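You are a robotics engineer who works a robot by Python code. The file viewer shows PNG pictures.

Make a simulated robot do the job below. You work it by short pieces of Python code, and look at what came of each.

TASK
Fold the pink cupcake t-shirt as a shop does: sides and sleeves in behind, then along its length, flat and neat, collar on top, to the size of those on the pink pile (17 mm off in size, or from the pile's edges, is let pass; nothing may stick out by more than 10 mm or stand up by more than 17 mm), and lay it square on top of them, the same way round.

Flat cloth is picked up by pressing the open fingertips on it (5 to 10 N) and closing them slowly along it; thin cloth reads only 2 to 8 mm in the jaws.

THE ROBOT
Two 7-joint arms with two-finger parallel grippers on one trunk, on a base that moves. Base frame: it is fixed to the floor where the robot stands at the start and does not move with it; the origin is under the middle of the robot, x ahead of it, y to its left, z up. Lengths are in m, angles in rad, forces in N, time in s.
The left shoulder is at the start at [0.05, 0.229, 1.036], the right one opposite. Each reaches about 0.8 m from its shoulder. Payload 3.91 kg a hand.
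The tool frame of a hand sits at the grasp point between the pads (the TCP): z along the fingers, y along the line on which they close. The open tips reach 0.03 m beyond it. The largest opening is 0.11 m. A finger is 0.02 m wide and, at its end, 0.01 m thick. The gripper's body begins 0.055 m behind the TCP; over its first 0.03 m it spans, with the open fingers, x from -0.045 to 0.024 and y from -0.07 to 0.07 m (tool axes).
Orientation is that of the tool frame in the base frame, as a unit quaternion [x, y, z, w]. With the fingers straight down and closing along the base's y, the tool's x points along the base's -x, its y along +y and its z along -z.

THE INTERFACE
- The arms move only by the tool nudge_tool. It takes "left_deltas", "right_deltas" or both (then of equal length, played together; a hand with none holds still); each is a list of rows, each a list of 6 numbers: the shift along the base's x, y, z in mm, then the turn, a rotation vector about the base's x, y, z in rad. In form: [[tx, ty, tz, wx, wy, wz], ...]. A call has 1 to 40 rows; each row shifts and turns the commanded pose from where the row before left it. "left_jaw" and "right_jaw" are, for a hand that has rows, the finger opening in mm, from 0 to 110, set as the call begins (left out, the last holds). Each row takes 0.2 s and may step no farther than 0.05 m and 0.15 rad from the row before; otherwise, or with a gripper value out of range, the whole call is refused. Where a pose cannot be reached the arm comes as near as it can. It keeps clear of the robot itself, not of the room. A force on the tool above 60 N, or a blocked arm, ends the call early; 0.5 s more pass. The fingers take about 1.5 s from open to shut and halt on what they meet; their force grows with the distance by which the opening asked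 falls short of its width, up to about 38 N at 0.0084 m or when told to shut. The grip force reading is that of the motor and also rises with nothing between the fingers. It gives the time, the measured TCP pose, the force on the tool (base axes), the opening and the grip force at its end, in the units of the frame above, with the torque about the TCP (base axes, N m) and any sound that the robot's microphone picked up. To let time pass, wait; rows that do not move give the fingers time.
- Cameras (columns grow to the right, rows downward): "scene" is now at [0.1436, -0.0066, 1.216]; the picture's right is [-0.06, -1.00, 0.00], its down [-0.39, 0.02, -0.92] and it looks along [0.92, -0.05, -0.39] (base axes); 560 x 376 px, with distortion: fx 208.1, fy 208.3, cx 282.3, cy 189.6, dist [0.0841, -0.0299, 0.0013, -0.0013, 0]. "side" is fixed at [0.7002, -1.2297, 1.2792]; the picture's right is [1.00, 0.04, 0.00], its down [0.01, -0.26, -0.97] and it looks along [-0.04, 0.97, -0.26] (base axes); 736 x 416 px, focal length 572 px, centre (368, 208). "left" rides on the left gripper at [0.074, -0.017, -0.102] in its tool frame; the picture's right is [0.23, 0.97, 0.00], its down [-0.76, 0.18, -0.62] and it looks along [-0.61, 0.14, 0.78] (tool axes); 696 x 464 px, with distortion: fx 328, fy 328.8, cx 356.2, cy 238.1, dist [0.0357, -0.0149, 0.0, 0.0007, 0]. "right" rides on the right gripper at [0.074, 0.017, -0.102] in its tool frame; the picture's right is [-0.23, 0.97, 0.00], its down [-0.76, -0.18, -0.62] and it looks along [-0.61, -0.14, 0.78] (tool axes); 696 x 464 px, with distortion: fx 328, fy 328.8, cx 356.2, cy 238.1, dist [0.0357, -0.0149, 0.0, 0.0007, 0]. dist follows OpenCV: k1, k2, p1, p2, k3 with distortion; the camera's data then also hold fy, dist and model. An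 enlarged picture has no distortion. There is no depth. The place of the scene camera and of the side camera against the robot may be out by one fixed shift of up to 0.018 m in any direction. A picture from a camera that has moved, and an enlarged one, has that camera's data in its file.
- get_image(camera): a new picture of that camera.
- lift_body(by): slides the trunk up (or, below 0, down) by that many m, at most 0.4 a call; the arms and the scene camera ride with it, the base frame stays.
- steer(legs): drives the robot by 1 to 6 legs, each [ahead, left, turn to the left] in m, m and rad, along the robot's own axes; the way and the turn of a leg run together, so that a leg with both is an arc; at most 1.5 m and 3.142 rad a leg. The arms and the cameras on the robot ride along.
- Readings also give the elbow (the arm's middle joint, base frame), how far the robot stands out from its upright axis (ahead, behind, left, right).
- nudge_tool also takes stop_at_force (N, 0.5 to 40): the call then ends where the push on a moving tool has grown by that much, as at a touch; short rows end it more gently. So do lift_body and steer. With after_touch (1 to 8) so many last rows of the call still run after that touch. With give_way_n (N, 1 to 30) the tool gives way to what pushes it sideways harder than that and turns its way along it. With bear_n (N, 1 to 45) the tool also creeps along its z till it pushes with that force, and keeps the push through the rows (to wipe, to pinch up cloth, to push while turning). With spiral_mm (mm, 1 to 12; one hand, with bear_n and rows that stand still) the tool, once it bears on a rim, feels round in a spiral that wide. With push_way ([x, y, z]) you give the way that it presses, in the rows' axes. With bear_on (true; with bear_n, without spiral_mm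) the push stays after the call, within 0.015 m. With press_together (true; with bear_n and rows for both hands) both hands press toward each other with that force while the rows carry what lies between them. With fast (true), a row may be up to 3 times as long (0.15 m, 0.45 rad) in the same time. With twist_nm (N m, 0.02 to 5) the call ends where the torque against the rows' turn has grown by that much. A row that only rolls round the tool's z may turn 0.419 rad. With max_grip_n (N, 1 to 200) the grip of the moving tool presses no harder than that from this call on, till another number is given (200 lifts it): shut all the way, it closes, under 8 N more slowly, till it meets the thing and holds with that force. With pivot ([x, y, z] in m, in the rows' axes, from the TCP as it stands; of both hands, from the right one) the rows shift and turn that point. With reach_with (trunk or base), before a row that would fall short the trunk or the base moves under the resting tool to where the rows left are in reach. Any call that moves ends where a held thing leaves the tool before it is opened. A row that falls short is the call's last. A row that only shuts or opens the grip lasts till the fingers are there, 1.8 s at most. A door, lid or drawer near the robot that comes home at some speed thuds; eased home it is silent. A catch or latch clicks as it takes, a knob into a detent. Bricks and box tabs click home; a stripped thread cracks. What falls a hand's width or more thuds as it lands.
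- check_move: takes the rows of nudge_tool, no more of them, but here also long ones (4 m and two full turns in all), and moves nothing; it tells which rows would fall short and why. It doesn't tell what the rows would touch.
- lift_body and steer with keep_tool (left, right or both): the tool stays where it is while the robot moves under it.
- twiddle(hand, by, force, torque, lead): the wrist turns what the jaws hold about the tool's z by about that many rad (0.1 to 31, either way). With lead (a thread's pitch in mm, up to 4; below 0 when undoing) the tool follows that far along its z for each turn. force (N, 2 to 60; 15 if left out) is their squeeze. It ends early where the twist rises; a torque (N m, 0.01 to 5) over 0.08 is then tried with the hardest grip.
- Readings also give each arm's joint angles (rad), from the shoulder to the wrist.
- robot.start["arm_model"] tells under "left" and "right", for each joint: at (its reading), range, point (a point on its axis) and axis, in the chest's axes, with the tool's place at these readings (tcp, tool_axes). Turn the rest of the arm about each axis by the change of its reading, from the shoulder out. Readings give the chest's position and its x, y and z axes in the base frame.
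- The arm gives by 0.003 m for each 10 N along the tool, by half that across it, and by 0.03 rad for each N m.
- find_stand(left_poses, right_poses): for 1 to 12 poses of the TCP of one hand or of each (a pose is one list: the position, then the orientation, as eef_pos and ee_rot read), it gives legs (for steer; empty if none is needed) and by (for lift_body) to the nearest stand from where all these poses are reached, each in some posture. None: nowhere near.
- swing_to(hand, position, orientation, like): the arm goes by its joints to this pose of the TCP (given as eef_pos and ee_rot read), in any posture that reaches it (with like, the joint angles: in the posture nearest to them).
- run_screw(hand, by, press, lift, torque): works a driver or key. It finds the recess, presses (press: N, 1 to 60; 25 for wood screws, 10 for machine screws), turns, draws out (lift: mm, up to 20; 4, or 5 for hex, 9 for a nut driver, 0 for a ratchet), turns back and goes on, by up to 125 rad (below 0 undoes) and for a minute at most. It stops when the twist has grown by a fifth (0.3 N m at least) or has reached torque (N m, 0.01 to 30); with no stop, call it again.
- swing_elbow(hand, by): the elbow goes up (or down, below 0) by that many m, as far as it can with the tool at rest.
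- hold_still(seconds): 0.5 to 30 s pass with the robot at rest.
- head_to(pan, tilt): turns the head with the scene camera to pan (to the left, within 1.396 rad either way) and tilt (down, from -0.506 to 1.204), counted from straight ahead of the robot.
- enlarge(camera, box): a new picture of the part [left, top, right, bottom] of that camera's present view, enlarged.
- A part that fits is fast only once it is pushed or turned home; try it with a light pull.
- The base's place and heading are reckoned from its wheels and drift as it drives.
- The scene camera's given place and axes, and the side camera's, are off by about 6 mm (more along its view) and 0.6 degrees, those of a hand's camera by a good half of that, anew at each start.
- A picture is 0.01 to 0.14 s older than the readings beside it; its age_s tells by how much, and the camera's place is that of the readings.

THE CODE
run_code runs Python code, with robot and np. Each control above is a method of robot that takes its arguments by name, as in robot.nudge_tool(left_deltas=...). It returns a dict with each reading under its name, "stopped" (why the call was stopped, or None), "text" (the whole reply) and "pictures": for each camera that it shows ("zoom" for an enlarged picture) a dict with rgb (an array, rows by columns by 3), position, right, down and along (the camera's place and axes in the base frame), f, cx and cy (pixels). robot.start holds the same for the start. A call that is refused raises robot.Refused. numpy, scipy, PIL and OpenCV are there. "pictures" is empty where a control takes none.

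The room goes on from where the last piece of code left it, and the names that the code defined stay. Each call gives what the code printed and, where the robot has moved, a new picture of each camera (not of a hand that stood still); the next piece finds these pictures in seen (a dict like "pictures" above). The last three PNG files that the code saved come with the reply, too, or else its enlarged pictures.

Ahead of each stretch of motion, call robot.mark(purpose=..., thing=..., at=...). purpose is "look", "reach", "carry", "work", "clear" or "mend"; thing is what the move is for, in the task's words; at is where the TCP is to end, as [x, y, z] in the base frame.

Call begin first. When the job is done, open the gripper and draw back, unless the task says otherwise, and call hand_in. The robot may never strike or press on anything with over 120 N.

Request:
begin()

```text
The code runs in /workdir/runs/start0.
clock: 0.0
left_eef_pos: [0.5033, 0.2061, 1.1107]
left_ee_rot: [0.001, 1.0, 0.0, -0.001]
left_contact_force: [0.0, 0.0, 0.0]
left_moment: [0.0, 0.0, 0.0]
left_grip_width: 0.11
left_finger_force: 0.0
left_joint angles: [2.407, 0.468, -2.147, 1.204, -0.852, 1.731, -2.567]
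left_elbow: [0.2491, 0.3539, 1.24]
right_eef_pos: [0.3171, -0.1645, 1.1387]
right_ee_rot: [0.002, 1.0, -0.003, 0.002]
right_contact_force: [0.0, 0.0, 0.0]
right_moment: [0.0, 0.0, 0.0]
right_grip_width: 0.11
right_finger_force: 0.0
right_joint angles: [2.651, 0.707, -1.887, 1.841, -0.698, 1.78, -2.044]
right_elbow: [0.1721, -0.416, 1.252]
trunk travel left (down, up): [-0.256, 0.247]
robot x, y, heading: [0.0029, -0.0012, -0.001]
stands out: [0.55, 0.3, 0.43, 0.48]
chest position: [0.0001, 0.0001, 1.0364]
chest axes: [[1.0, 0.0, 0.0], [0.0, 1.0, 0.0], [0.0, 0.0, 1.0]]
head pan, tilt: [-0.058, 0.405]
at 0 s; pictures: scene, right, left, side
```

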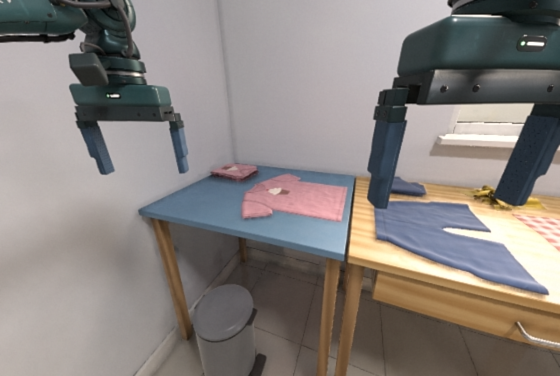

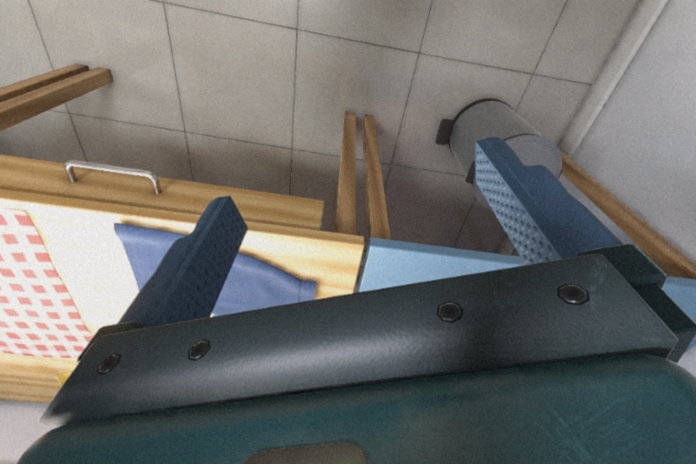

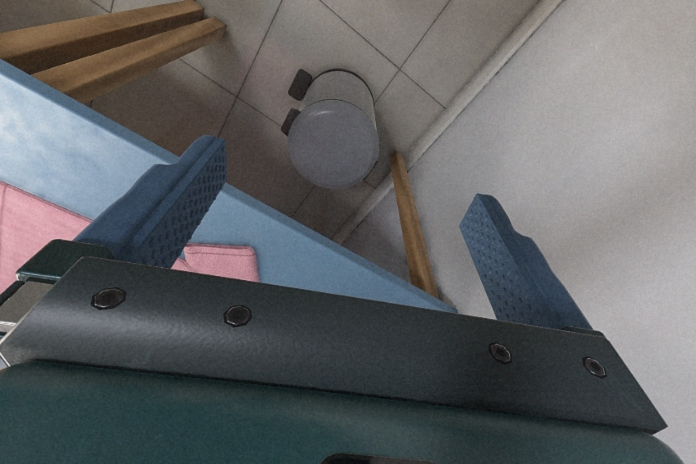

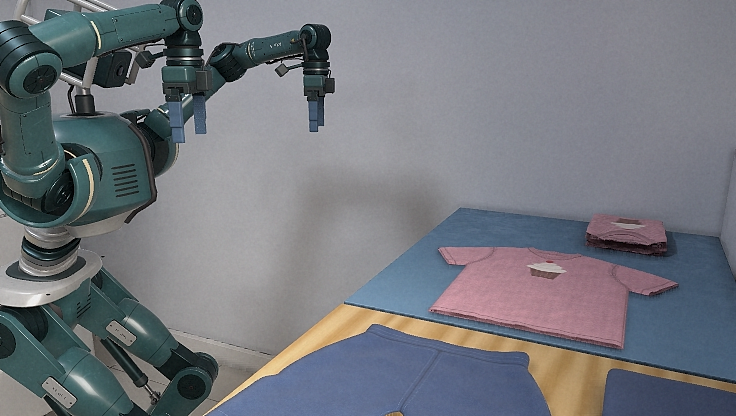

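```python
import json
print(robot.start.keys())
for k,v in robot.start['pictures'].items():
    print(k,{a:(b if a!='rgb' else b.shape) for a,b in v.items()})
print(robot.start['arm_model'])
a=robot.enlarge(camera='side',box=[410,190,736,374])
b=robot.enlarge(camera='scene',box=[190,140,370,260])
c=robot.enlarge(camera='side',box=[570,200,690,268])
print({k:(v if k!='rgb' else v.shape) for k,v in a['pictures']['zoom'].items()})
```

```text
dict_keys(['stopped', 'text', 'clock', 'left_eef_pos', 'left_ee_rot', 'left_contact_force', 'left_moment', 'left_grip_width', 'left_finger_force', 'left_joint angles', 'left_elbow', 'right_eef_pos', 'right_ee_rot', 'right_contact_force', 'right_moment', 'right_grip_width', 'right_finger_force', 'right_joint angles', 'right_elbow', 'trunk travel left (down, up)', 'robot x, y, heading', 'stands out', 'chest position', 'chest axes', 'head pan, tilt', 'pictures', 'arm_model'])
scene {'position': array([ 0.1436, -0.0066,  1.216 ]), 'right': array([-0.0579, -0.9983,  0.    ]), 'down': array([-0.3925,  0.0228, -0.9195]), 'along': array([ 0.9179, -0.0533, -0.3932]), 'f': 208.1, 'cx': 282.3, 'cy': 189.6, 'fy': 208.3, 'dist': array([ 0.0841, -0.0299,  0.0013, -0.0013,  0.    ]), 'model': 'radial', 'age_s': 0.045, 'rgb': (376, 560, 3)}
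right {'position': array([ 0.2429, -0.1458,  1.2386]), 'right': array([ 0.2309,  0.973 , -0.0046]), 'down': array([ 0.7587, -0.1772,  0.627 ]), 'along': array([ 0.6093, -0.1482, -0.779 ]), 'f': 328.0, 'cx': 356.2, 'cy': 238.1, 'fy': 328.8, 'dist': array([ 0.0357, -0.0149,  0.    ,  0.0007,  0.    ]), 'model': 'radial', 'age_s': 0.039, 'rgb': (464, 696, 3)}
left {'position': array([0.4298, 0.1894, 1.2121]), 'right': array([-0.2264,  0.974 , -0.0011]), 'down': array([0.7628, 0.178 , 0.6216]), 'along': array([ 0.6056,  0.1398, -0.7834]), 'f': 328.0, 'cx': 356.2, 'cy': 238.1, 'fy': 328.8, 'dist': array([ 0.0357, -0.0149,  0.    ,  0.0007,  0.    ]), 'model': 'radial', 'age_s': 0.028, 'rgb': (464, 696, 3)}
side {'position': array([ 0.7002, -1.2297,  1.2792]), 'right': array([0.9991, 0.0422, 0.    ]), 'down': array([ 0.0108, -0.256 , -0.9666]), 'along': array([-0.0408,  0.9658, -0.2562]), 'f': 571.5, 'cx': 368.0, 'cy': 208.0, 'age_s': 0.049, 'rgb': (416, 736, 3)}
{'left': {'at': [2.40716, 0.46705, -2.14728, 1.20358, -0.8519, 1.73084, -2.56755], 'range': [[-1.15192, 2.96706], [-0.40143, 2.56563], [-2.56563, 2.56563], [0.03491, 2.51327], [-2.86234, 2.86234], [-2.00713, 2.00713], [-3.00197, 3.00197]], 'point': [[0.05, 0.1646, 0.0], [0.05, 0.229, 0.0], [0.1057, 0.2709, 0.0616], [0.2487, 0.3536, 0.2037], [0.3346, 0.3158, 0.2319], [0.5037, 0.2063, 0.2643], [0.5036, 0.2062, 0.2093]], 'axis': [[0.0, -1.0, 0.0], [-0.7422, 0.0, 0.6702], [-0.5984, -0.4502, -0.6627], [0.4578, 0.4867, -0.744], [-0.8285, 0.537, -0.1585], [0.5441, 0.839, -0.0016], [0.0016, 0.0009, 1.0]], 'slides': [False, False, False, False, False, False, False], 'tcp': [0.5034, 0.2061, 0.0743], 'tool_axes': [[-1.0, 0.0013, 0.0016], [0.0013, 1.0, -0.0009], [-0.0016, -0.0009, -1.0]]}, 'right': {'at': [2.65133, 0.70721, -1.886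, 1.84202, -0.69866, 1.77954, -2.04291], 'range': [[-1.15192, 2.96706], [-0.40143, 2.56563], [-2.56563, 2.56563], [0.03491, 2.51327], [-2.86234, 2.86234], [-2.00713, 2.00713], [-3.00197, 3.00197]], 'point': [[0.05, -0.1646, 0.0], [0.05, -0.229, 0.0], [0.0833, -0.2894, 0.0624], [0.1722, -0.4159, 0.2159], [0.2252, -0.341, 0.2506], [0.3165, -0.1635, 0.2923], [0.3167, -0.1638, 0.2373]], 'axis': [[0.0, -1.0, 0.0], [0.8822, 0.0, -0.4708], [0.3579, -0.6497, 0.6707], [-0.7439, 0.2357, 0.6253], [0.4478, 0.8704, 0.2047], [-0.8887, 0.4585, -0.0055], [0.0037, -0.0049, -1.0]], 'slides': [False, False, False, False, False, False, False], 'tcp': [0.3172, -0.1644, 0.1024], 'tool_axes': [[-1.0, 0.0042, -0.0037], [0.0042, 1.0, -0.0048], [0.0037, -0.0049, -1.0]]}}
{'position': array([ 0.7002, -1.2297,  1.2792]), 'right': array([0.9991, 0.0422, 0.    ]), 'down': array([ 0.0108, -0.256 , -0.9666]), 'along': array([-0.0408,  0.9658, -0.2562]), 'f': 1290.2, 'cx': -94.8, 'cy': 40.9, 'age_s': 0.049, 'rgb': (416, 736, 3)}
at 0 s; pictures: 002_zoom.png, 003_zoom.png, 004_zoom.png
```

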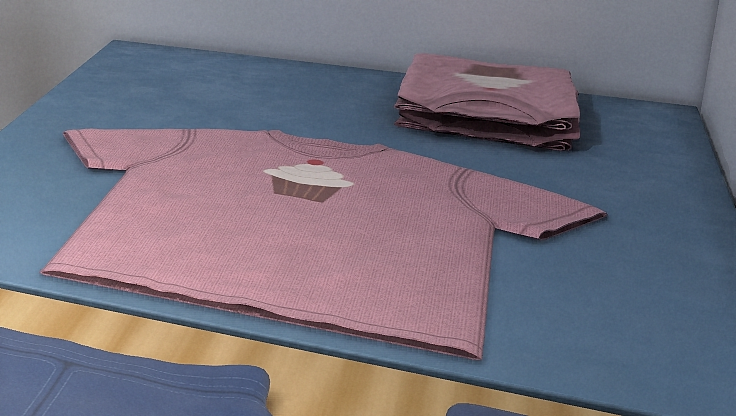

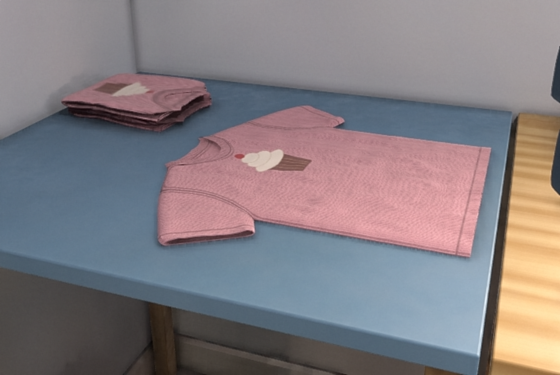

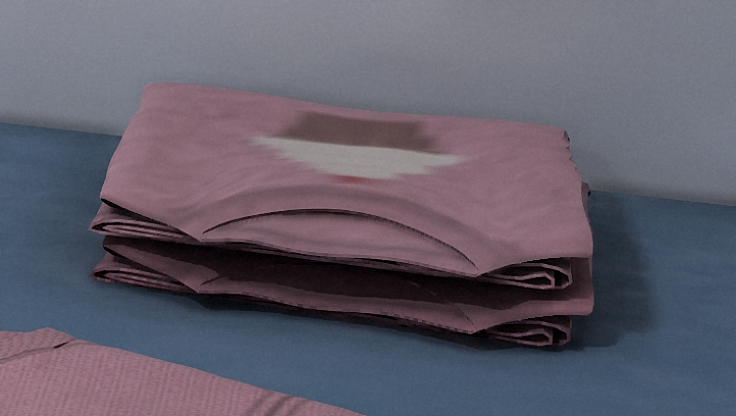

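```python
import cv2
from PIL import Image
def ray(p,u,v):
    fx=p['f']; fy=p.get('fy',fx)
    if 'dist' in p and p['dist'] is not None:
        K=np.array([[fx,0,p['cx']],[0,fy,p['cy']],[0,0,1]])
        x,y=cv2.undistortPoints(np.array([[[u,v]]],float),K,np.array(p['dist'],float))[0,0]
    else:
        x=(u-p['cx'])/fx; y=(v-p['cy'])/fy
    d=np.array(p['along'])+x*np.array(p['right'])+y*np.array(p['down'])
    return np.array(p['position']),d/np.linalg.norm(d)
def onz(p,u,v,z):
    o,d=ray(p,u,v); return o+d*(z-o[2])/d[2]
def tri(*obs):
    A=np.zeros((3,3));b=np.zeros(3);rs=[]
    for p,u,v in obs:
        o,d=ray(p,u,v);M=np.eye(3)-np.outer(d,d);A+=M;b+=M@o;rs.append((o,d))
    x=np.linalg.solve(A,b)
    return x,[np.linalg.norm(np.cross(x-o,d)) for o,d in rs]
def proj(p,X):
    X=np.atleast_2d(X)-np.array(p['position'])
    c=np.stack([X@np.array(p['right']),X@np.array(p['down']),X@np.array(p['along'])],1)
    fx=p['f']; fy=p.get('fy',fx)
    K=np.array([[fx,0,p['cx']],[0,fy,p['cy']],[0,0,1]])
    uv,_=cv2.projectPoints(c,np.zeros(3),np.zeros(3),K,np.array(p.get('dist',np.zeros(5)),float))
    return uv[:,0]
np.set_printoptions(precision=4,suppress=True,linewidth=150)
A=a['pictures']['zoom'];B=b['pictures']['zoom'];C=c['pictures']['zoom']
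pairs={'hemL':((42,273),(471,256)),'hemR':((482,359),(490,148)),'pitL':((127,170),(255,219)),'slvL_top':((65,132),(160,246)),'slvL_bot':((88,168),(254,235)),'slvR_top':((607,214),(307,105)),'slvR_bot':((540,238),(345,121)),'cherry':((315,161),(239,156)),'colL':((267,131),(166,164)),'colR':((388,148),(212,136)),'tblFR':((698,107),(135,70))}
for k,(s,t) in pairs.items():
    print(k,*tri((A,*s),(B,*t)))
d=robot.enlarge(camera='scene',box=[200,150,290,210])
e=robot.enlarge(camera='scene',box=[120,150,380,290])
```

```text
hemL [ 0.7698 -0.2513  0.8217] [np.float64(0.002512527397642489), np.float64(0.0025125273976427855)]
hemR [ 1.0762 -0.3807  0.8226] [np.float64(0.001020463750135974), np.float64(0.0010204637501362046)]
pitL [ 0.8693 -0.0089  0.8223] [np.float64(0.0023019660781015585), np.float64(0.0023019660781014363)]
slvL_top [0.8154 0.103  0.8216] [np.float64(0.004147311577155279), np.float64(0.004147311577155255)]
slvL_bot [ 0.8304 -0.007   0.8225] [np.float64(0.0028978557902066544), np.float64(0.0028978557902068127)]
slvR_top [ 1.2907 -0.1113  0.8261] [np.float64(0.0008586415772549077), np.float64(0.0008586415772546372)]
slvR_bot [ 1.2059 -0.1697  0.8256] [np.float64(0.0018203507891808852), np.float64(0.0018203507891807677)]
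cherry [1.0603 0.0124 0.8269] [np.float64(0.002304218186625777), np.float64(0.0023042181866258543)]
colL [1.0376 0.1192 0.8241] [np.float64(0.00014887989539982908), np.float64(0.0001488798953998994)]
colR [1.1471 0.057  0.8263] [np.float64(0.002190115792902057), np.float64(0.002190115792901964)]
tblFR [1.5646 0.2446 0.8196] [np.float64(0.0009978630929672915), np.float64(0.0009978630929677167)]
at 0 s; pictures: 005_zoom.png, 006_zoom.png
```

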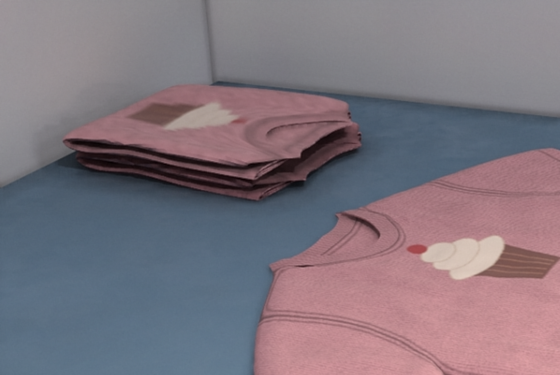

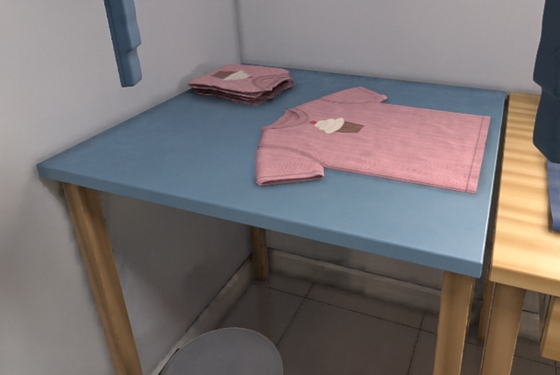

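```python
D=d['pictures']['zoom'];E=e['pictures']['zoom']
zt=0.819
for nm,p,uv in [('tbl FL',E,(37,165)),('tbl FR',E,(484,263)),('tbl BR',E,(506,92)),('tbl BL',E,(241,62)),('side FL',A,(113,40)),('side BL',A,(698,107)),('side right edge',A,(0,282)),('side right edge',A,(560,400))]:
    print(nm,onz(p,*uv,zt))
def ortho(p,z,org,ex,ey,xr,yr,s=1000):
    # image: up = +ex, left = +ey
    xs=np.arange(xr[1],xr[0],-1/s); ys=np.arange(yr[1],yr[0],-1/s)
    Y,X=np.meshgrid(ys,xs)
    P=np.stack([org[0]+X*ex[0]+Y*ey[0],org[1]+X*ex[1]+Y*ey[1],np.full_like(X,z)],-1).reshape(-1,3)
    uv=proj(p,P).astype(np.float32).reshape(X.shape+(2,))
    return cv2.remap(np.ascontiguousarray(p['rgb']),uv[...,0],uv[...,1],cv2.INTER_CUBIC)
im1=ortho(A,0.823,(0,0),(1,0),(0,1),(0.55,1.65),(-0.6,0.65),700)
im2=ortho(E,0.823,(0,0),(1,0),(0,1),(0.55,1.65),(-0.6,0.65),700)
Image.fromarray(im1).save('o1.png');Image.fromarray(im2).save('o2.png')
print(robot.get_image(camera='scene')['text'][:600])
```

```text
tbl FL [0.9075 0.5048 0.819 ]
tbl FR [ 0.6044 -0.2093  0.819 ]
tbl BR [ 1.244  -0.4828  0.819 ]
tbl BL [1.569  0.2412 0.819 ]
side FL [0.9165 0.5223 0.819 ]
side BL [1.5638 0.2434 0.819 ]
side right edge [ 0.7367 -0.2594  0.819 ]
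side right edge [ 1.1114 -0.4271  0.819 ]
taken
at 0 s; pictures: o1.png, o2.png
```

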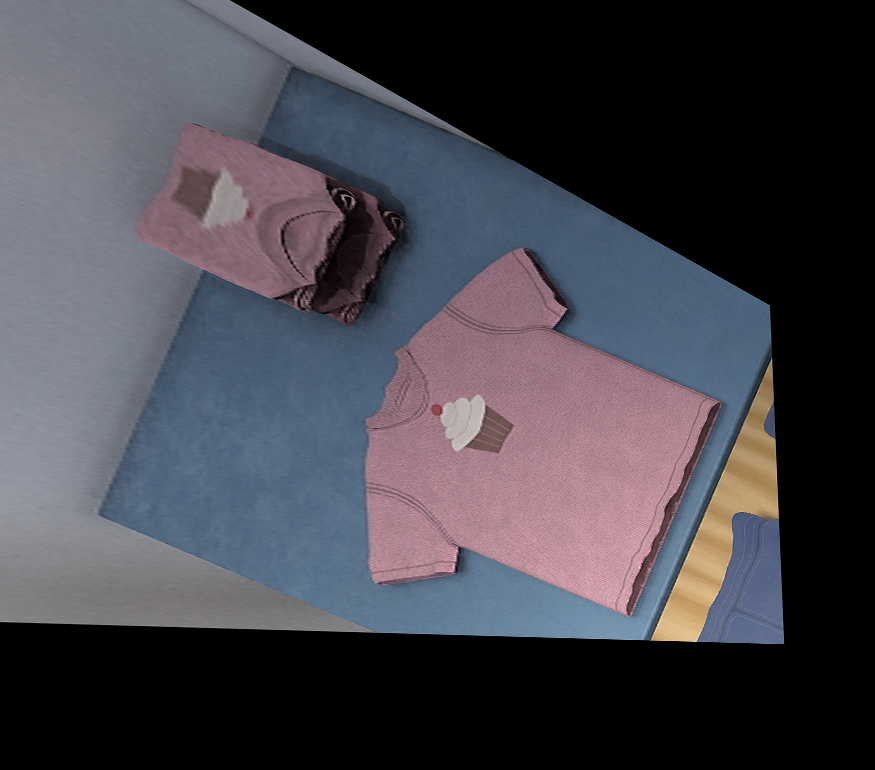

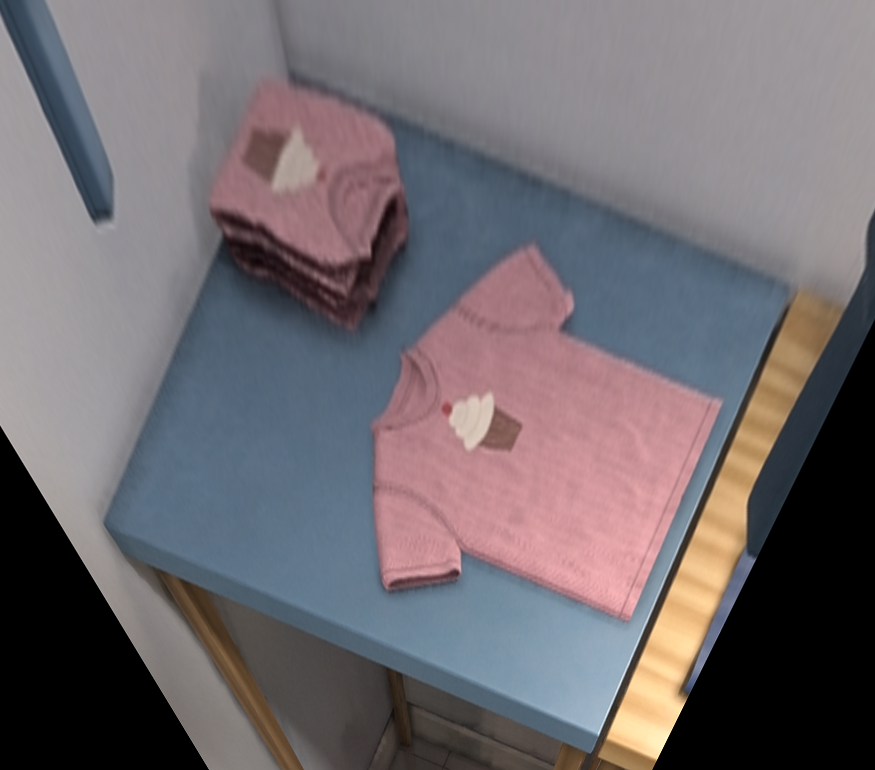

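```python
S0=robot.start['pictures']
th=np.radians(-23.2)
EU=np.array([np.cos(th),np.sin(th),0]);EV=np.array([-np.sin(th),np.cos(th),0]);O=np.array([0.6044,-0.2093,0])
def T(X): X=np.array(X); return np.array([(X-O)@EU,(X-O)@EV,X[2]])
def W(u,v,z=0): return O+u*EU+v*EV+np.array([0,0,z])
for k,(s,t) in pairs.items(): print(k,T(tri((A,*s),(B,*t))[0]))
print('pitR',T(onz(A,495,229,0.823)))
pp={'top near-fold':((148,84),(64,141)),'top far-fold':((566,129),(176,85)),'top near-shoulder':((101,197),(251,163)),'top far-shoulder':((592,257),(347,101)),'cherry':((345,180),(239,121)),'colN':((202,240),(300,157)),'bot near':((92,274),(260,198))}
for k,(s,t) in pp.items():
    x,r=tri((C,*s),(D,*t));print(k,T(x),np.round(r[0],4))
x,r=tri((S0['scene'],224,309),(S0['left'],333,143));print('bin top',T(x),r)
print('bin pedal',T(onz(S0['left'],299,83,0.02)),T(onz(S0['right'],445,132,0.02)))
print('leg FR',T(onz(S0['right'],369,117,0)),T(onz(S0['right'],350,114,0)),'leg FL',T(onz(S0['left'],398,153,0)))
print('wall',T(onz(S0['left'],555,0,0.05)),T(onz(S0['left'],340,238,0.05)))
print('robot',T([0,0,0]))
f=robot.enlarge(camera='side',box=[0,100,400,416])
print(f['pictures']['zoom']['rgb'].shape)
for nm,uv in [('knee',(218,385)),('chest',(176,160)),('waist',(105,275))]:
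    o,dd=ray(S0['side'],*uv)
    for y in (-0.1,0,0.1): print(nm,y,o+dd*(y-o[1])/dd[1])
```

```text
hemL [0.1685 0.0266 0.8217]
hemR [0.5012 0.0283 0.8226]
pitL [0.1646 0.2886 0.8223]
slvL_top [0.0709 0.3702 0.8216]
slvL_bot [0.128  0.275  0.8225]
slvR_top [0.5922 0.3605 0.8261]
slvR_bot [0.5372 0.2733 0.8256]
cherry [0.3317 0.3834 0.8269]
colL [0.2688 0.4726 0.8241]
colR [0.3939 0.4586 0.8263]
tblFR [0.7037 0.7955 0.8196]
pitR [0.5019 0.2895 0.823 ]
top near-fold [0.3938 0.7487 0.8537] 0.004
top far-fold [0.5637 0.7438 0.8571] 0.0019
top near-shoulder [0.3918 0.5592 0.8547] 0.0023
top far-shoulder [0.5704 0.5585 0.8563] 0.0006
cherry [0.4806 0.6229 0.857 ] 0.0013
colN [0.4323 0.5353 0.8493] 0.002
bot near [0.3918 0.5532 0.8239] 0.002
bin top [-0.0174  0.4372  0.4296] [np.float64(0.007269251485947709), np.float64(0.007269251485947763)]
bin pedal [0.025 0.309 0.02 ] [0.048  0.3198 0.02  ]
leg FR [0.0484 0.029  0.    ] [ 0.0499 -0.0424  0.    ] leg FL [0.0209 0.7467 0.    ]
wall [-0.5996  0.7871  0.05  ] [0.4694 0.7828 0.05  ]
robot [-0.638  -0.0457  0.    ]
(416, 736, 3)
knee -0.1 [ 0.3135 -0.1     0.5623]
knee 0 [0.2792 0.     0.4988]
knee 0.1 [0.245  0.1    0.4354]
chest -0.1 [ 0.2621 -0.1     1.076 ]
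chest 0 [0.2233 0.     1.058 ]
chest 0.1 [0.1846 0.1    1.0401]
waist -0.1 [ 0.0846 -0.1     0.8237]
waist 0 [0.0302 0.     0.7833]
waist 0.1 [-0.0243  0.1     0.743 ]
at 0 s; pictures: 008_zoom.png
```

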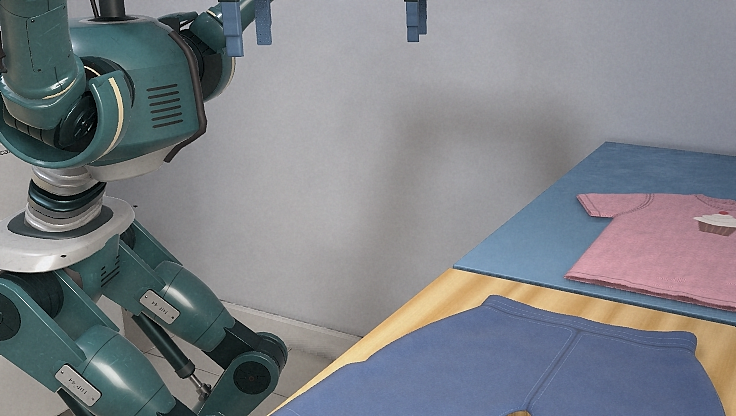

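```python
from scipy.spatial.transform import Rotation as R
from scipy.optimize import least_squares
AM=robot.start['arm_model']
def fk(hand,q,full=False):
    m=AM[hand];Rm=np.eye(3);t=np.zeros(3);pts=[]
    for i in range(7):
        p=np.array(m['point'][i]);ax=np.array(m['axis'][i]);ax=ax/np.linalg.norm(ax)
        pts.append(Rm@p+t)
        a_=q[i]-m['at'][i];Kx=np.array([[0,-ax[2],ax[1]],[ax[2],0,-ax[0]],[-ax[1],ax[0],0]])
        Ri=np.eye(3)+np.sin(a_)*Kx+(1-np.cos(a_))*Kx@Kx
        t=t+Rm@(p-Ri@p);Rm=Rm@Ri
    pos=Rm@np.array(m['tcp'])+t;rot=Rm@np.array(m['tool_axes']).T
    return (pos,rot,np.array(pts)) if full else (pos,rot)
def toolR(zdir,ydir):
    # table-frame directions -> base-frame rotation
    z=zdir[0]*EU+zdir[1]*EV+np.array([0,0,zdir[2]]);z=z/np.linalg.norm(z)
    y=ydir[0]*EU+ydir[1]*EV+np.array([0,0,ydir[2]]);y=y-z*(y@z);y/=np.linalg.norm(y)
    return np.stack([np.cross(y,z),y,z],1)
def pose(u,v,z,zd,yd): return list(W(u,v,z))+list(R.from_matrix(toolR(zd,yd)).as_quat())
def show_stand(r):
    print(r['text'][:400])
for L,Rr in [([pose(0.48,0.58,0.88,(0,0,-1),(0,1,0))],None),([pose(0.48,0.58,0.88,(1,0,-1),(0,1,0))],None),([pose(0.545,0.58,0.88,(1,0,-0.5),(0,1,0))],[pose(0.415,0.58,0.88,(1,0.5,-0.5),(0,1,0))]),([pose(0.55,0.36,0.85,(0.5,0,-1),(0,1,0))],[pose(0.48,0.05,0.85,(0.5,0,-1),(0,1,0))])]:
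    kw={'left_poses':L}
    if Rr: kw['right_poses']=Rr
    r=robot.find_stand(**kw);print({k:v for k,v in r.items() if k!='pictures'})
g=robot.enlarge(camera='side',box=[0,220,260,416])
```

```text
{'stopped': None, 'text': 'legs: None\nby: None', 'legs': None, 'by': None}
{'stopped': None, 'text': 'legs: [[0.375, 0.075, 0.0], [0.0, 0.0, -1.047]]\nby: 0.0', 'legs': [[0.375, 0.075, 0.0], [0.0, 0.0, -1.047]], 'by': 0.0}
{'stopped': None, 'text': 'legs: None\nby: None', 'legs': None, 'by': None}
{'stopped': None, 'text': 'legs: None\nby: None', 'legs': None, 'by': None}
at 0 s; pictures: scene, side, 013_zoom.png
```

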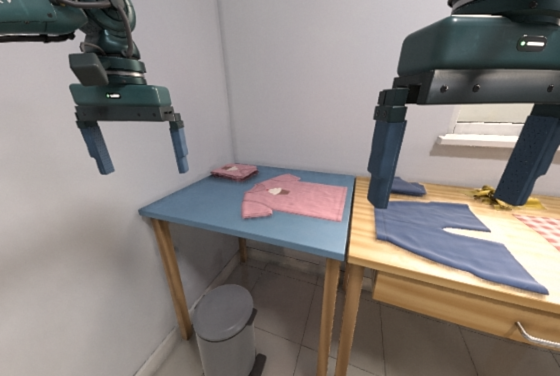

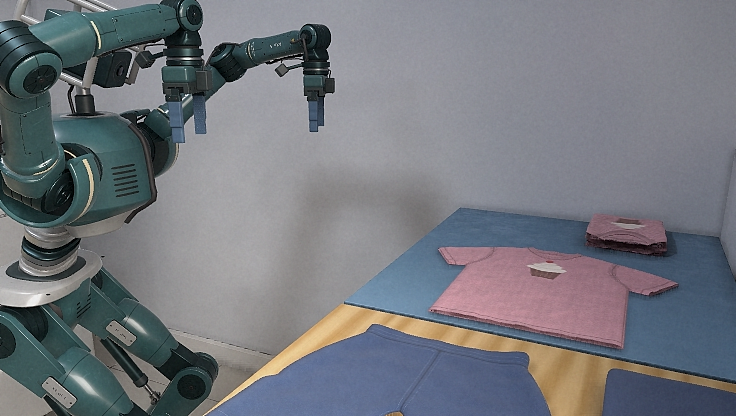

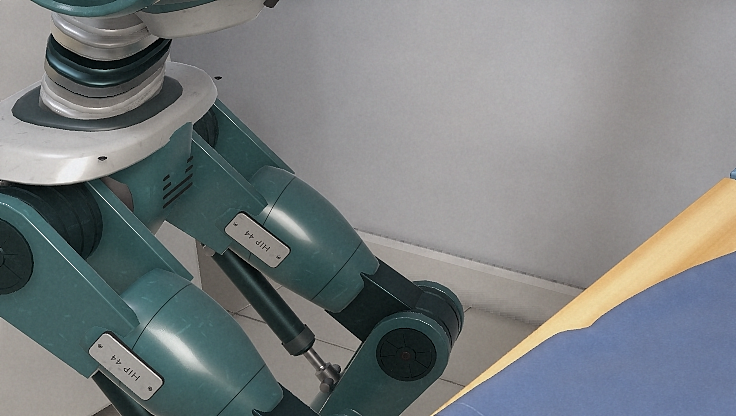

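```python
import time
def stand_of(r,cur=(0.0029,-0.0012,-0.001)):
    if r['legs'] is None: return None
    x,y,h=cur
    for a_,l_,t_ in r['legs']:
        x+=a_*np.cos(h)-l_*np.sin(h);y+=a_*np.sin(h)+l_*np.cos(h);h+=t_
    t=T([x,y,0]);return (round(t[0],3),round(t[1],3),round(np.degrees(h-th),1),r['by'],r['legs'])
t0=time.time()
dn=(0,0,-1)
for u in (0.2,0.28,0.34,0.4,0.45):
    for v in (0.1,0.4,0.65):
        r=robot.find_stand(left_poses=[pose(u,v,0.85,dn,(0,1,0))]);print('L',u,v,stand_of(r))
for u in (0.2,0.28,0.34,0.4):
    r=robot.find_stand(left_poses=[pose(u,0.38,0.85,dn,(0,1,0))],right_poses=[pose(u,0.05,0.85,dn,(0,1,0))]);print('LR',u,stand_of(r))
print(time.time()-t0)
```

```text
L 0.2 0.1 (np.float64(-0.3), np.float64(-0.066), np.float64(8.1), 0.0, [[0.3, -0.15, 0.0], [0.0, 0.0, -0.262]])
L 0.2 0.4 (np.float64(-0.29), np.float64(0.102), np.float64(8.1), 0.0, [[0.375, 0.0, 0.0], [0.0, 0.0, -0.262]])
L 0.2 0.65 (np.float64(-0.319), np.float64(0.171), np.float64(-36.8), 0.0, [[0.375, 0.075, 0.0], [0.0, 0.0, -1.047]])
L 0.28 0.1 (np.float64(-0.212), np.float64(-0.273), np.float64(8.1), 0.0, [[0.3, -0.375, 0.0], [0.0, 0.0, -0.262]])
L 0.28 0.4 (np.float64(-0.29), np.float64(0.102), np.float64(-6.9), 0.0, [[0.375, 0.0, 0.0], [0.0, 0.0, -0.524]])
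L 0.28 0.65 (np.float64(-0.349), np.float64(0.24), np.float64(-36.8), 0.0, [[0.375, 0.15, 0.0], [0.0, 0.0, -1.047]])
L 0.34 0.1 (np.float64(-0.3), np.float64(-0.066), np.float64(-36.8), 0.0, [[0.3, -0.15, 0.0], [0.0, 0.0, -1.047]])
L 0.34 0.4 (np.float64(-0.29), np.float64(0.102), np.float64(-36.8), 0.0, [[0.375, 0.0, 0.0], [0.0, 0.0, -1.047]])
L 0.34 0.65 (np.float64(-0.349), np.float64(0.24), np.float64(-36.8), 0.0, [[0.375, 0.15, 0.0], [0.0, 0.0, -1.047]])
L 0.4 0.1 (np.float64(-0.3), np.float64(-0.066), np.float64(-66.9), 0.0, [[0.3, -0.15, 0.0], [0.0, 0.0, -1.571]])
L 0.4 0.4 (np.float64(-0.29), np.float64(0.102), np.float64(-36.8), 0.0, [[0.375, 0.0, 0.0], [0.0, 0.0, -1.047]])
L 0.4 0.65 None
L 0.45 0.1 (np.float64(-0.29), np.float64(0.102), np.float64(-66.9), 0.0, [[0.375, 0.0, 0.0], [0.0, 0.0, -1.571]])
L 0.45 0.4 (np.float64(-0.29), np.float64(0.102), np.float64(-66.9), 0.0, [[0.375, 0.0, 0.0], [0.0, 0.0, -1.571]])
L 0.45 0.65 None
LR 0.2 (np.float64(-0.29), np.float64(0.102), np.float64(8.1), 0.0, [[0.375, 0.0, 0.0], [0.0, 0.0, -0.262]])
LR 0.28 (np.float64(-0.29), np.float64(0.102), np.float64(8.1), 0.0, [[0.375, 0.0, 0.0], [0.0, 0.0, -0.262]])
LR 0.34 None
LR 0.4 None
2.8325977325439453
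at 0 s; pictures: scene, side
```

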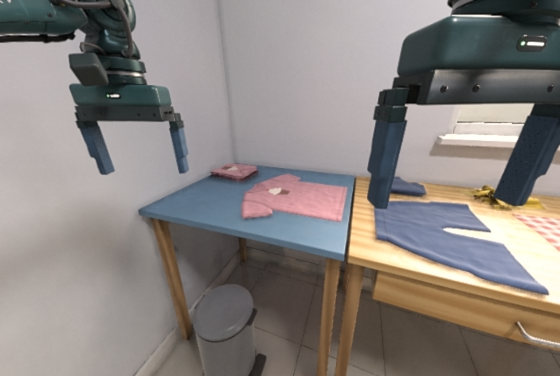

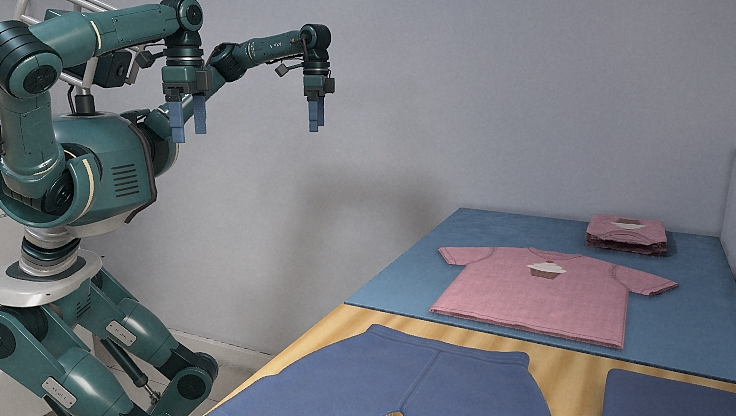

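```python
G=g['pictures']['zoom']
def ony(p,u,v,y):
    o,dd=ray(p,u,v);return o+dd*(y-o[1])/dd[1]
for y in (-0.26,-0.22,-0.18,-0.14): print('plateR',ony(G,126,365,y))
for y in (0.02,0.06,0.10,0.14): print('plateL',ony(G,260,240,y))
for y in (0.08,0.12,0.16,0.2): print('kneeL centre',ony(G,404,352,y),'front',ony(G,450,350,y),ony(G,464,310,y+0.1))
h=robot.enlarge(camera='scene',box=[160,260,340,376])
```

```text
plateR [ 0.0501 -0.26    0.6399]
plateR [ 0.0233 -0.22    0.6135]
plateR [-0.0035 -0.18    0.5871]
plateR [-0.0303 -0.14    0.5607]
plateL [0.0447 0.02   0.6236]
plateL [0.0237 0.06   0.6026]
plateL [0.0027 0.1    0.5816]
plateL [-0.0182  0.14    0.5606]
kneeL centre [0.178  0.08   0.4435] front [0.2359 0.08   0.4478] [0.2233 0.18   0.4442]
kneeL centre [0.1621 0.12   0.418 ] front [0.2217 0.12   0.4224] [0.2098 0.22   0.4205]
kneeL centre [0.1461 0.16   0.3925] front [0.2076 0.16   0.397 ] [0.1963 0.26   0.3968]
kneeL centre [0.1302 0.2    0.3669] front [0.1934 0.2    0.3717] [0.1827 0.3    0.3732]
at 0 s; pictures: 035_zoom.png
```

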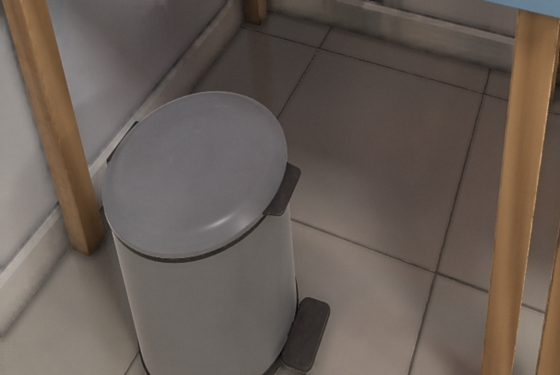

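```python
def leg_to(cur,u,v,hdeg):
    x,y,h=cur;P=W(u,v);t=np.radians(hdeg)+th-h
    dx=np.array([[np.cos(h),np.sin(h)],[-np.sin(h),np.cos(h)]])@(P[:2]-[x,y])
    V=np.eye(2) if abs(t)<1e-4 else np.array([[np.sin(t)/t,-(1-np.cos(t))/t],[(1-np.cos(t))/t,np.sin(t)/t]])
    a_=np.linalg.solve(V,dx);return [float(a_[0]),float(a_[1]),float(t)]
def rep(r):
    global last
    last=r
    x,y,h=r['robot x, y, heading'];print('stopped',r['stopped'],'t',r['clock'],'base',T([x,y,0])[:2],round(np.degrees(h-th),1),'chest z',r['chest position'][2])
    for s in ('left','right'):
        Rm=R.from_quat(r[s+'_ee_rot']).as_matrix();Bm=np.stack([EU,EV,[0,0,1]])
        print(s,T(r[s+'_eef_pos']),'z',np.round(Bm@Rm[:,2],2),'y',np.round(Bm@Rm[:,1],2),'F',np.round(Bm@np.array(r[s+'_contact_force']),1),'w',r[s+'_grip_width'],r[s+'_finger_force'],'q',np.round(r[s+'_joint angles'],2))
robot.mark(purpose='reach',thing='pink cupcake t-shirt',at=list(W(0.09,0.36,0.86)))
r=robot.lift_body(by=0.10);rep(r)
lg=leg_to(r['robot x, y, heading'],-0.33,0.085,2);print(lg)
r=robot.steer(legs=[lg]);rep(r)
r=robot.head_to(pan=0.25,tilt=0.85);rep(r);print(r['text'])
```

```text
stopped None t 1.8 base [-0.6348 -0.0457] 23.1 chest z 1.1363
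left [-0.2563  0.3421  1.2094] z [-0. -0. -1.] y [-0.39  0.92 -0.  ] F [-0.1 -0.1  0.1] w 0.11 0.1 q [ 2.41  0.47 -2.15  1.21 -0.85  1.73 -2.57]
right [-0.2813 -0.0715  1.2382] z [ 0.01 -0.   -1.  ] y [-0.39  0.92 -0.01] F [-0.1 -0.2  0.2] w 0.11 0.1 q [ 2.65  0.71 -1.89  1.84 -0.7   1.78 -2.04]
[0.3278318211623626, 0.06154969995582773, -0.3690098014227979]
stopped None t 4.3 base [-0.3353  0.0858] 3.0 chest z 1.1361
left [0.1591 0.3181 1.2105] z [-0. -0. -1.] y [-0.05  1.   -0.  ] F [-0.4 -0.1  0.3] w 0.11 0.1 q [ 2.41  0.47 -2.15  1.2  -0.85  1.73 -2.57]
right [-0.0076 -0.0611  1.2388] z [ 0.   -0.01 -1.  ] y [-0.05  1.   -0.01] F [0.2 0.1 0.2] w 0.11 0.1 q [ 2.65  0.7  -1.89  1.84 -0.7   1.78 -2.04]
stopped None t 5.6 base [-0.3349  0.0859] 3.0 chest z 1.1361
left [0.1592 0.3183 1.2107] z [-0. -0. -1.] y [-0.05  1.   -0.  ] F [0.  0.  0.2] w 0.11 0.1 q [ 2.41  0.47 -2.15  1.2  -0.85  1.73 -2.57]
right [-0.0075 -0.0611  1.2389] z [ 0.   -0.01 -1.  ] y [-0.05  1.   -0.01] F [0. 0. 0.] w 0.11 0.0 q [ 2.65  0.7  -1.89  1.84 -0.7   1.78 -2.04]
clock: 5.6
left_eef_pos: [0.8761, 0.0205, 1.2107]
left_ee_rot: [0.176, 0.984, -0.001, -0.001]
left_contact_force: [0.0, 0.0, 0.2]
left_moment: [0.0, 0.01, 0.0]
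left_grip_width: 0.11
left_finger_force: 0.1
left_joint angles: [2.409, 0.466, -2.149, 1.203, -0.85, 1.731, -2.567]
left_elbow: [0.6879, 0.247, 1.3398]
right_eef_pos: [0.5734, -0.2625, 1.2389]
right_ee_rot: [0.178, 0.984, -0.003, 0.001]
right_contact_force: [0.0, 0.0, 0.0]
right_moment: [0.01, 0.0, 0.0]
right_grip_width: 0.11
right_finger_force: 0.0
right_joint angles: [2.653, 0.705, -1.888, 1.841, -0.698, 1.778, -2.044]
right_elbow: [0.35, -0.4479, 1.3529]
trunk travel left (down, up): [-0.356, 0.147]
robot x, y, heading: [0.3304, 0.0016, -0.353]
stands out: [0.55, 0.3, 0.43, 0.48]
chest position: [0.3324, 0.0012, 1.1361]
chest axes: [[0.9382, -0.346, 0.0], [0.346, 0.9382, 0.0], [0.0, 0.0, 1.0]]
head pan, tilt: [0.25, 0.852]
at 6 s; pictures: scene, right, left, side
```

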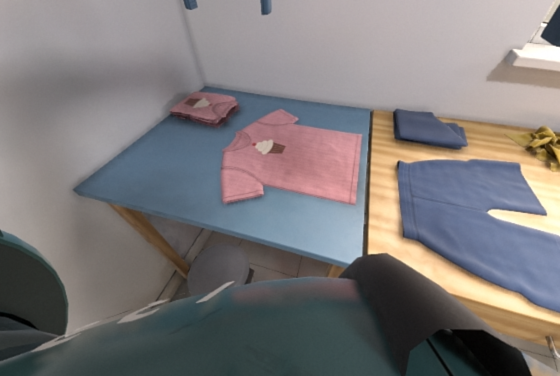

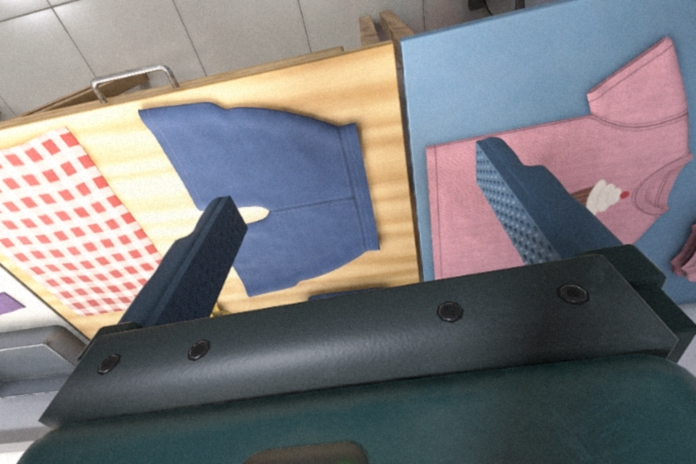

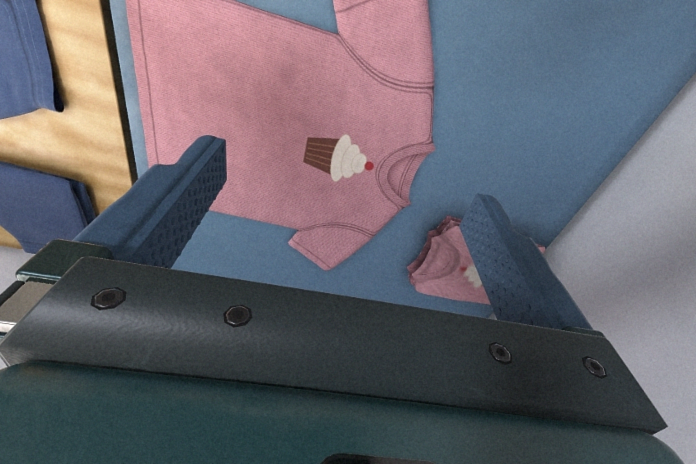

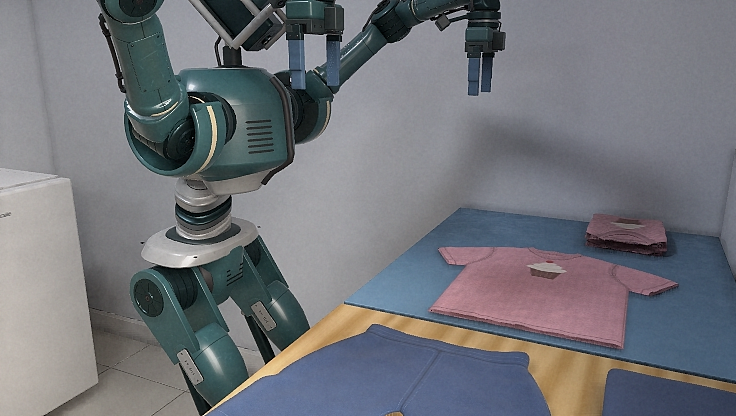

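```python
from PIL import ImageDraw
def top(p,z,ur,vr,s=1500,grid=0.05):
    im=ortho(p,z,O,EU,EV,ur,vr,s)
    I=Image.fromarray(im);dr=ImageDraw.Draw(I,'RGBA')
    for u in np.arange(np.ceil(ur[0]/grid)*grid,ur[1],grid):
        y=(ur[1]-u)*s;dr.line([(0,y),(I.width,y)],fill=(255,255,0,60));dr.text((2,y-11),'%.2f'%u,fill=(255,255,0,255))
    for v in np.arange(np.ceil(vr[0]/grid)*grid,vr[1],grid):
        x=(vr[1]-v)*s;dr.line([(x,0),(x,I.height)],fill=(255,255,0,60));dr.text((x+2,2),'%.2f'%v,fill=(255,255,0,255))
    return I
def zoom_on(cam,pts,pad=8):
    p=robot.get_image(camera=cam)['pictures'][cam]
    uv=proj(p,np.array([W(*q) for q in pts]));h_,w_=p['rgb'].shape[:2]
    box=[int(max(0,uv[:,0].min()-pad)),int(max(0,uv[:,1].min()-pad)),int(min(w_,uv[:,0].max()+pad)),int(min(h_,uv[:,1].max()+pad))]
    return robot.enlarge(camera=cam,box=box)['pictures']['zoom']
def rect(ur,vr,z=0.825): return [(u,v,z) for u in ur for v in vr]
S1=dict(seen)
Z1=zoom_on('scene',rect((0.05,0.62),(0.0,0.5)),2)
top(Z1,0.823,(-0.03,0.65),(-0.05,0.6),1300).save('t1.png')
top(S1['left'],0.823,(-0.03,0.65),(-0.05,0.6),1300).save('t2.png')
top(S1['right'],0.823,(-0.03,0.65),(-0.05,0.6),1300).save('t3.png')
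```

```text
at 6 s; pictures: t1.png, t2.png, t3.png
```

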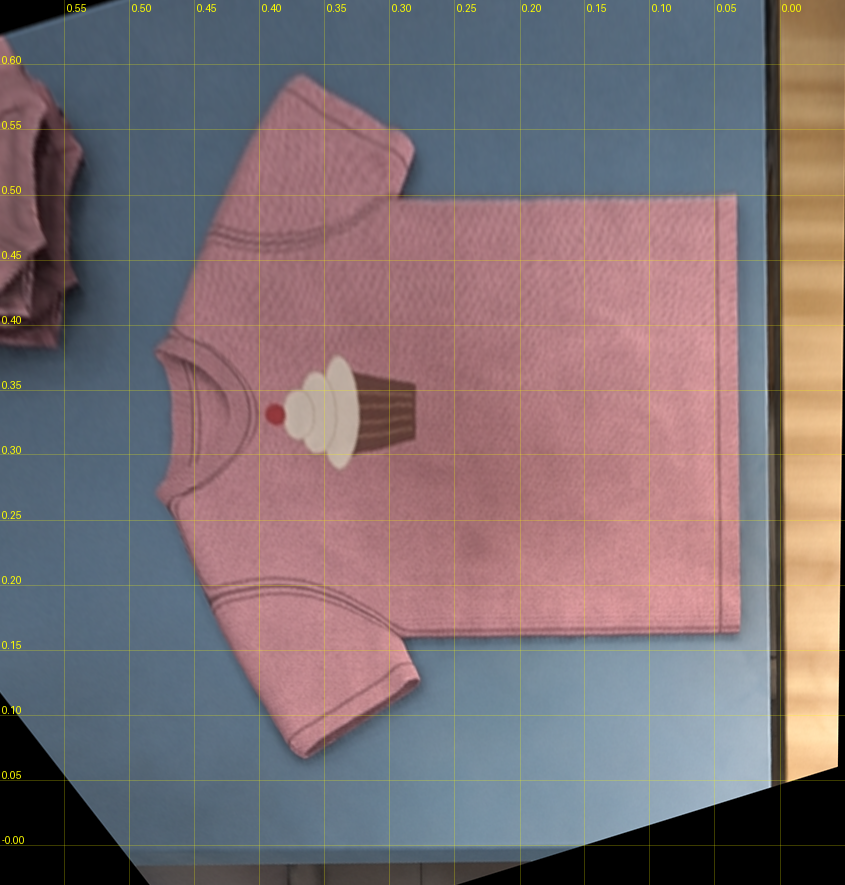

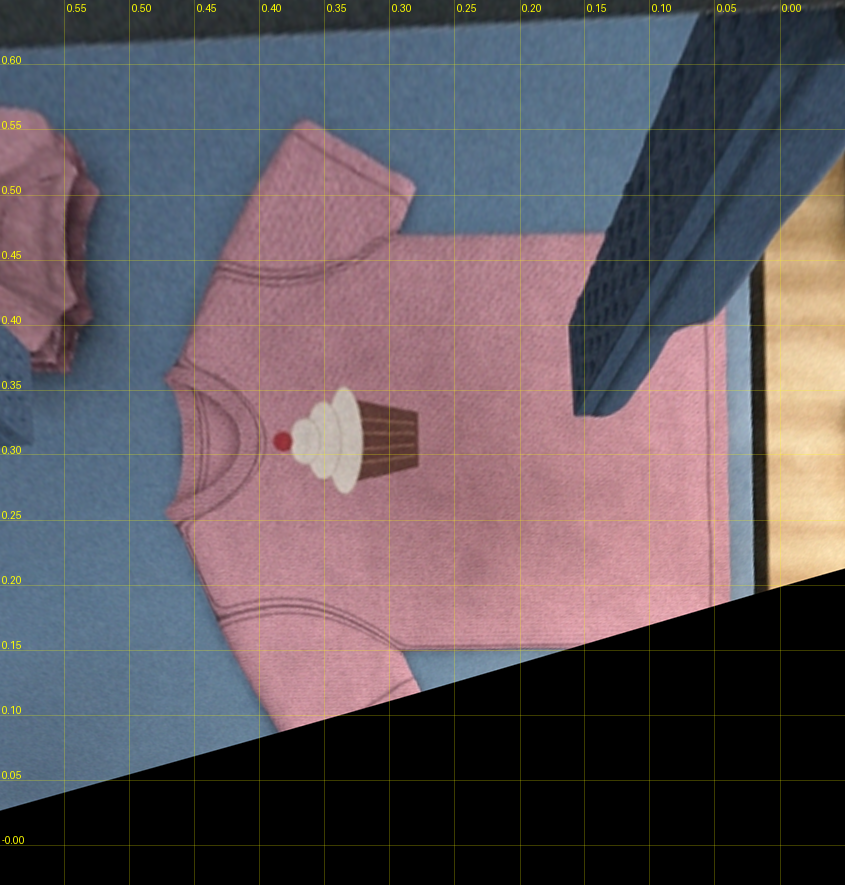

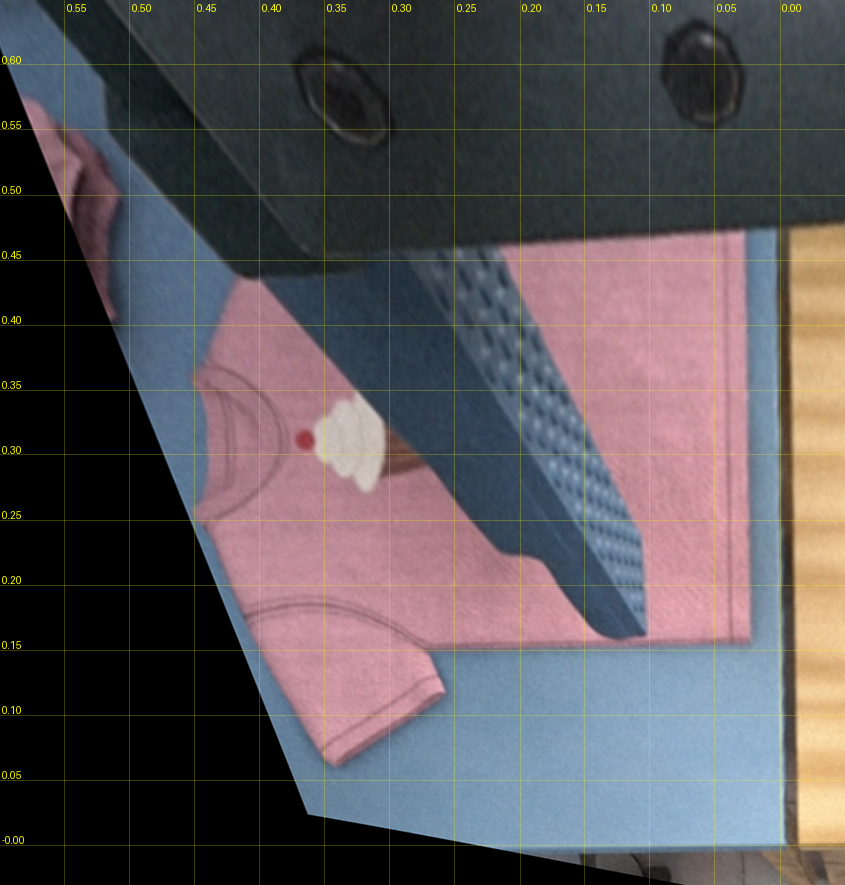

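```python
ZP1=zoom_on('scene',rect((0.37,0.59),(0.52,0.77),0.84),6)
ZP2=robot.enlarge(camera='left',box=[390,200,560,313])['pictures']['zoom']
ZP3=zoom_on('side',rect((0.37,0.59),(0.52,0.77),0.84),10)
```

```text
at 6 s; pictures: 043_zoom.png, 044_zoom.png, 046_zoom.png
```

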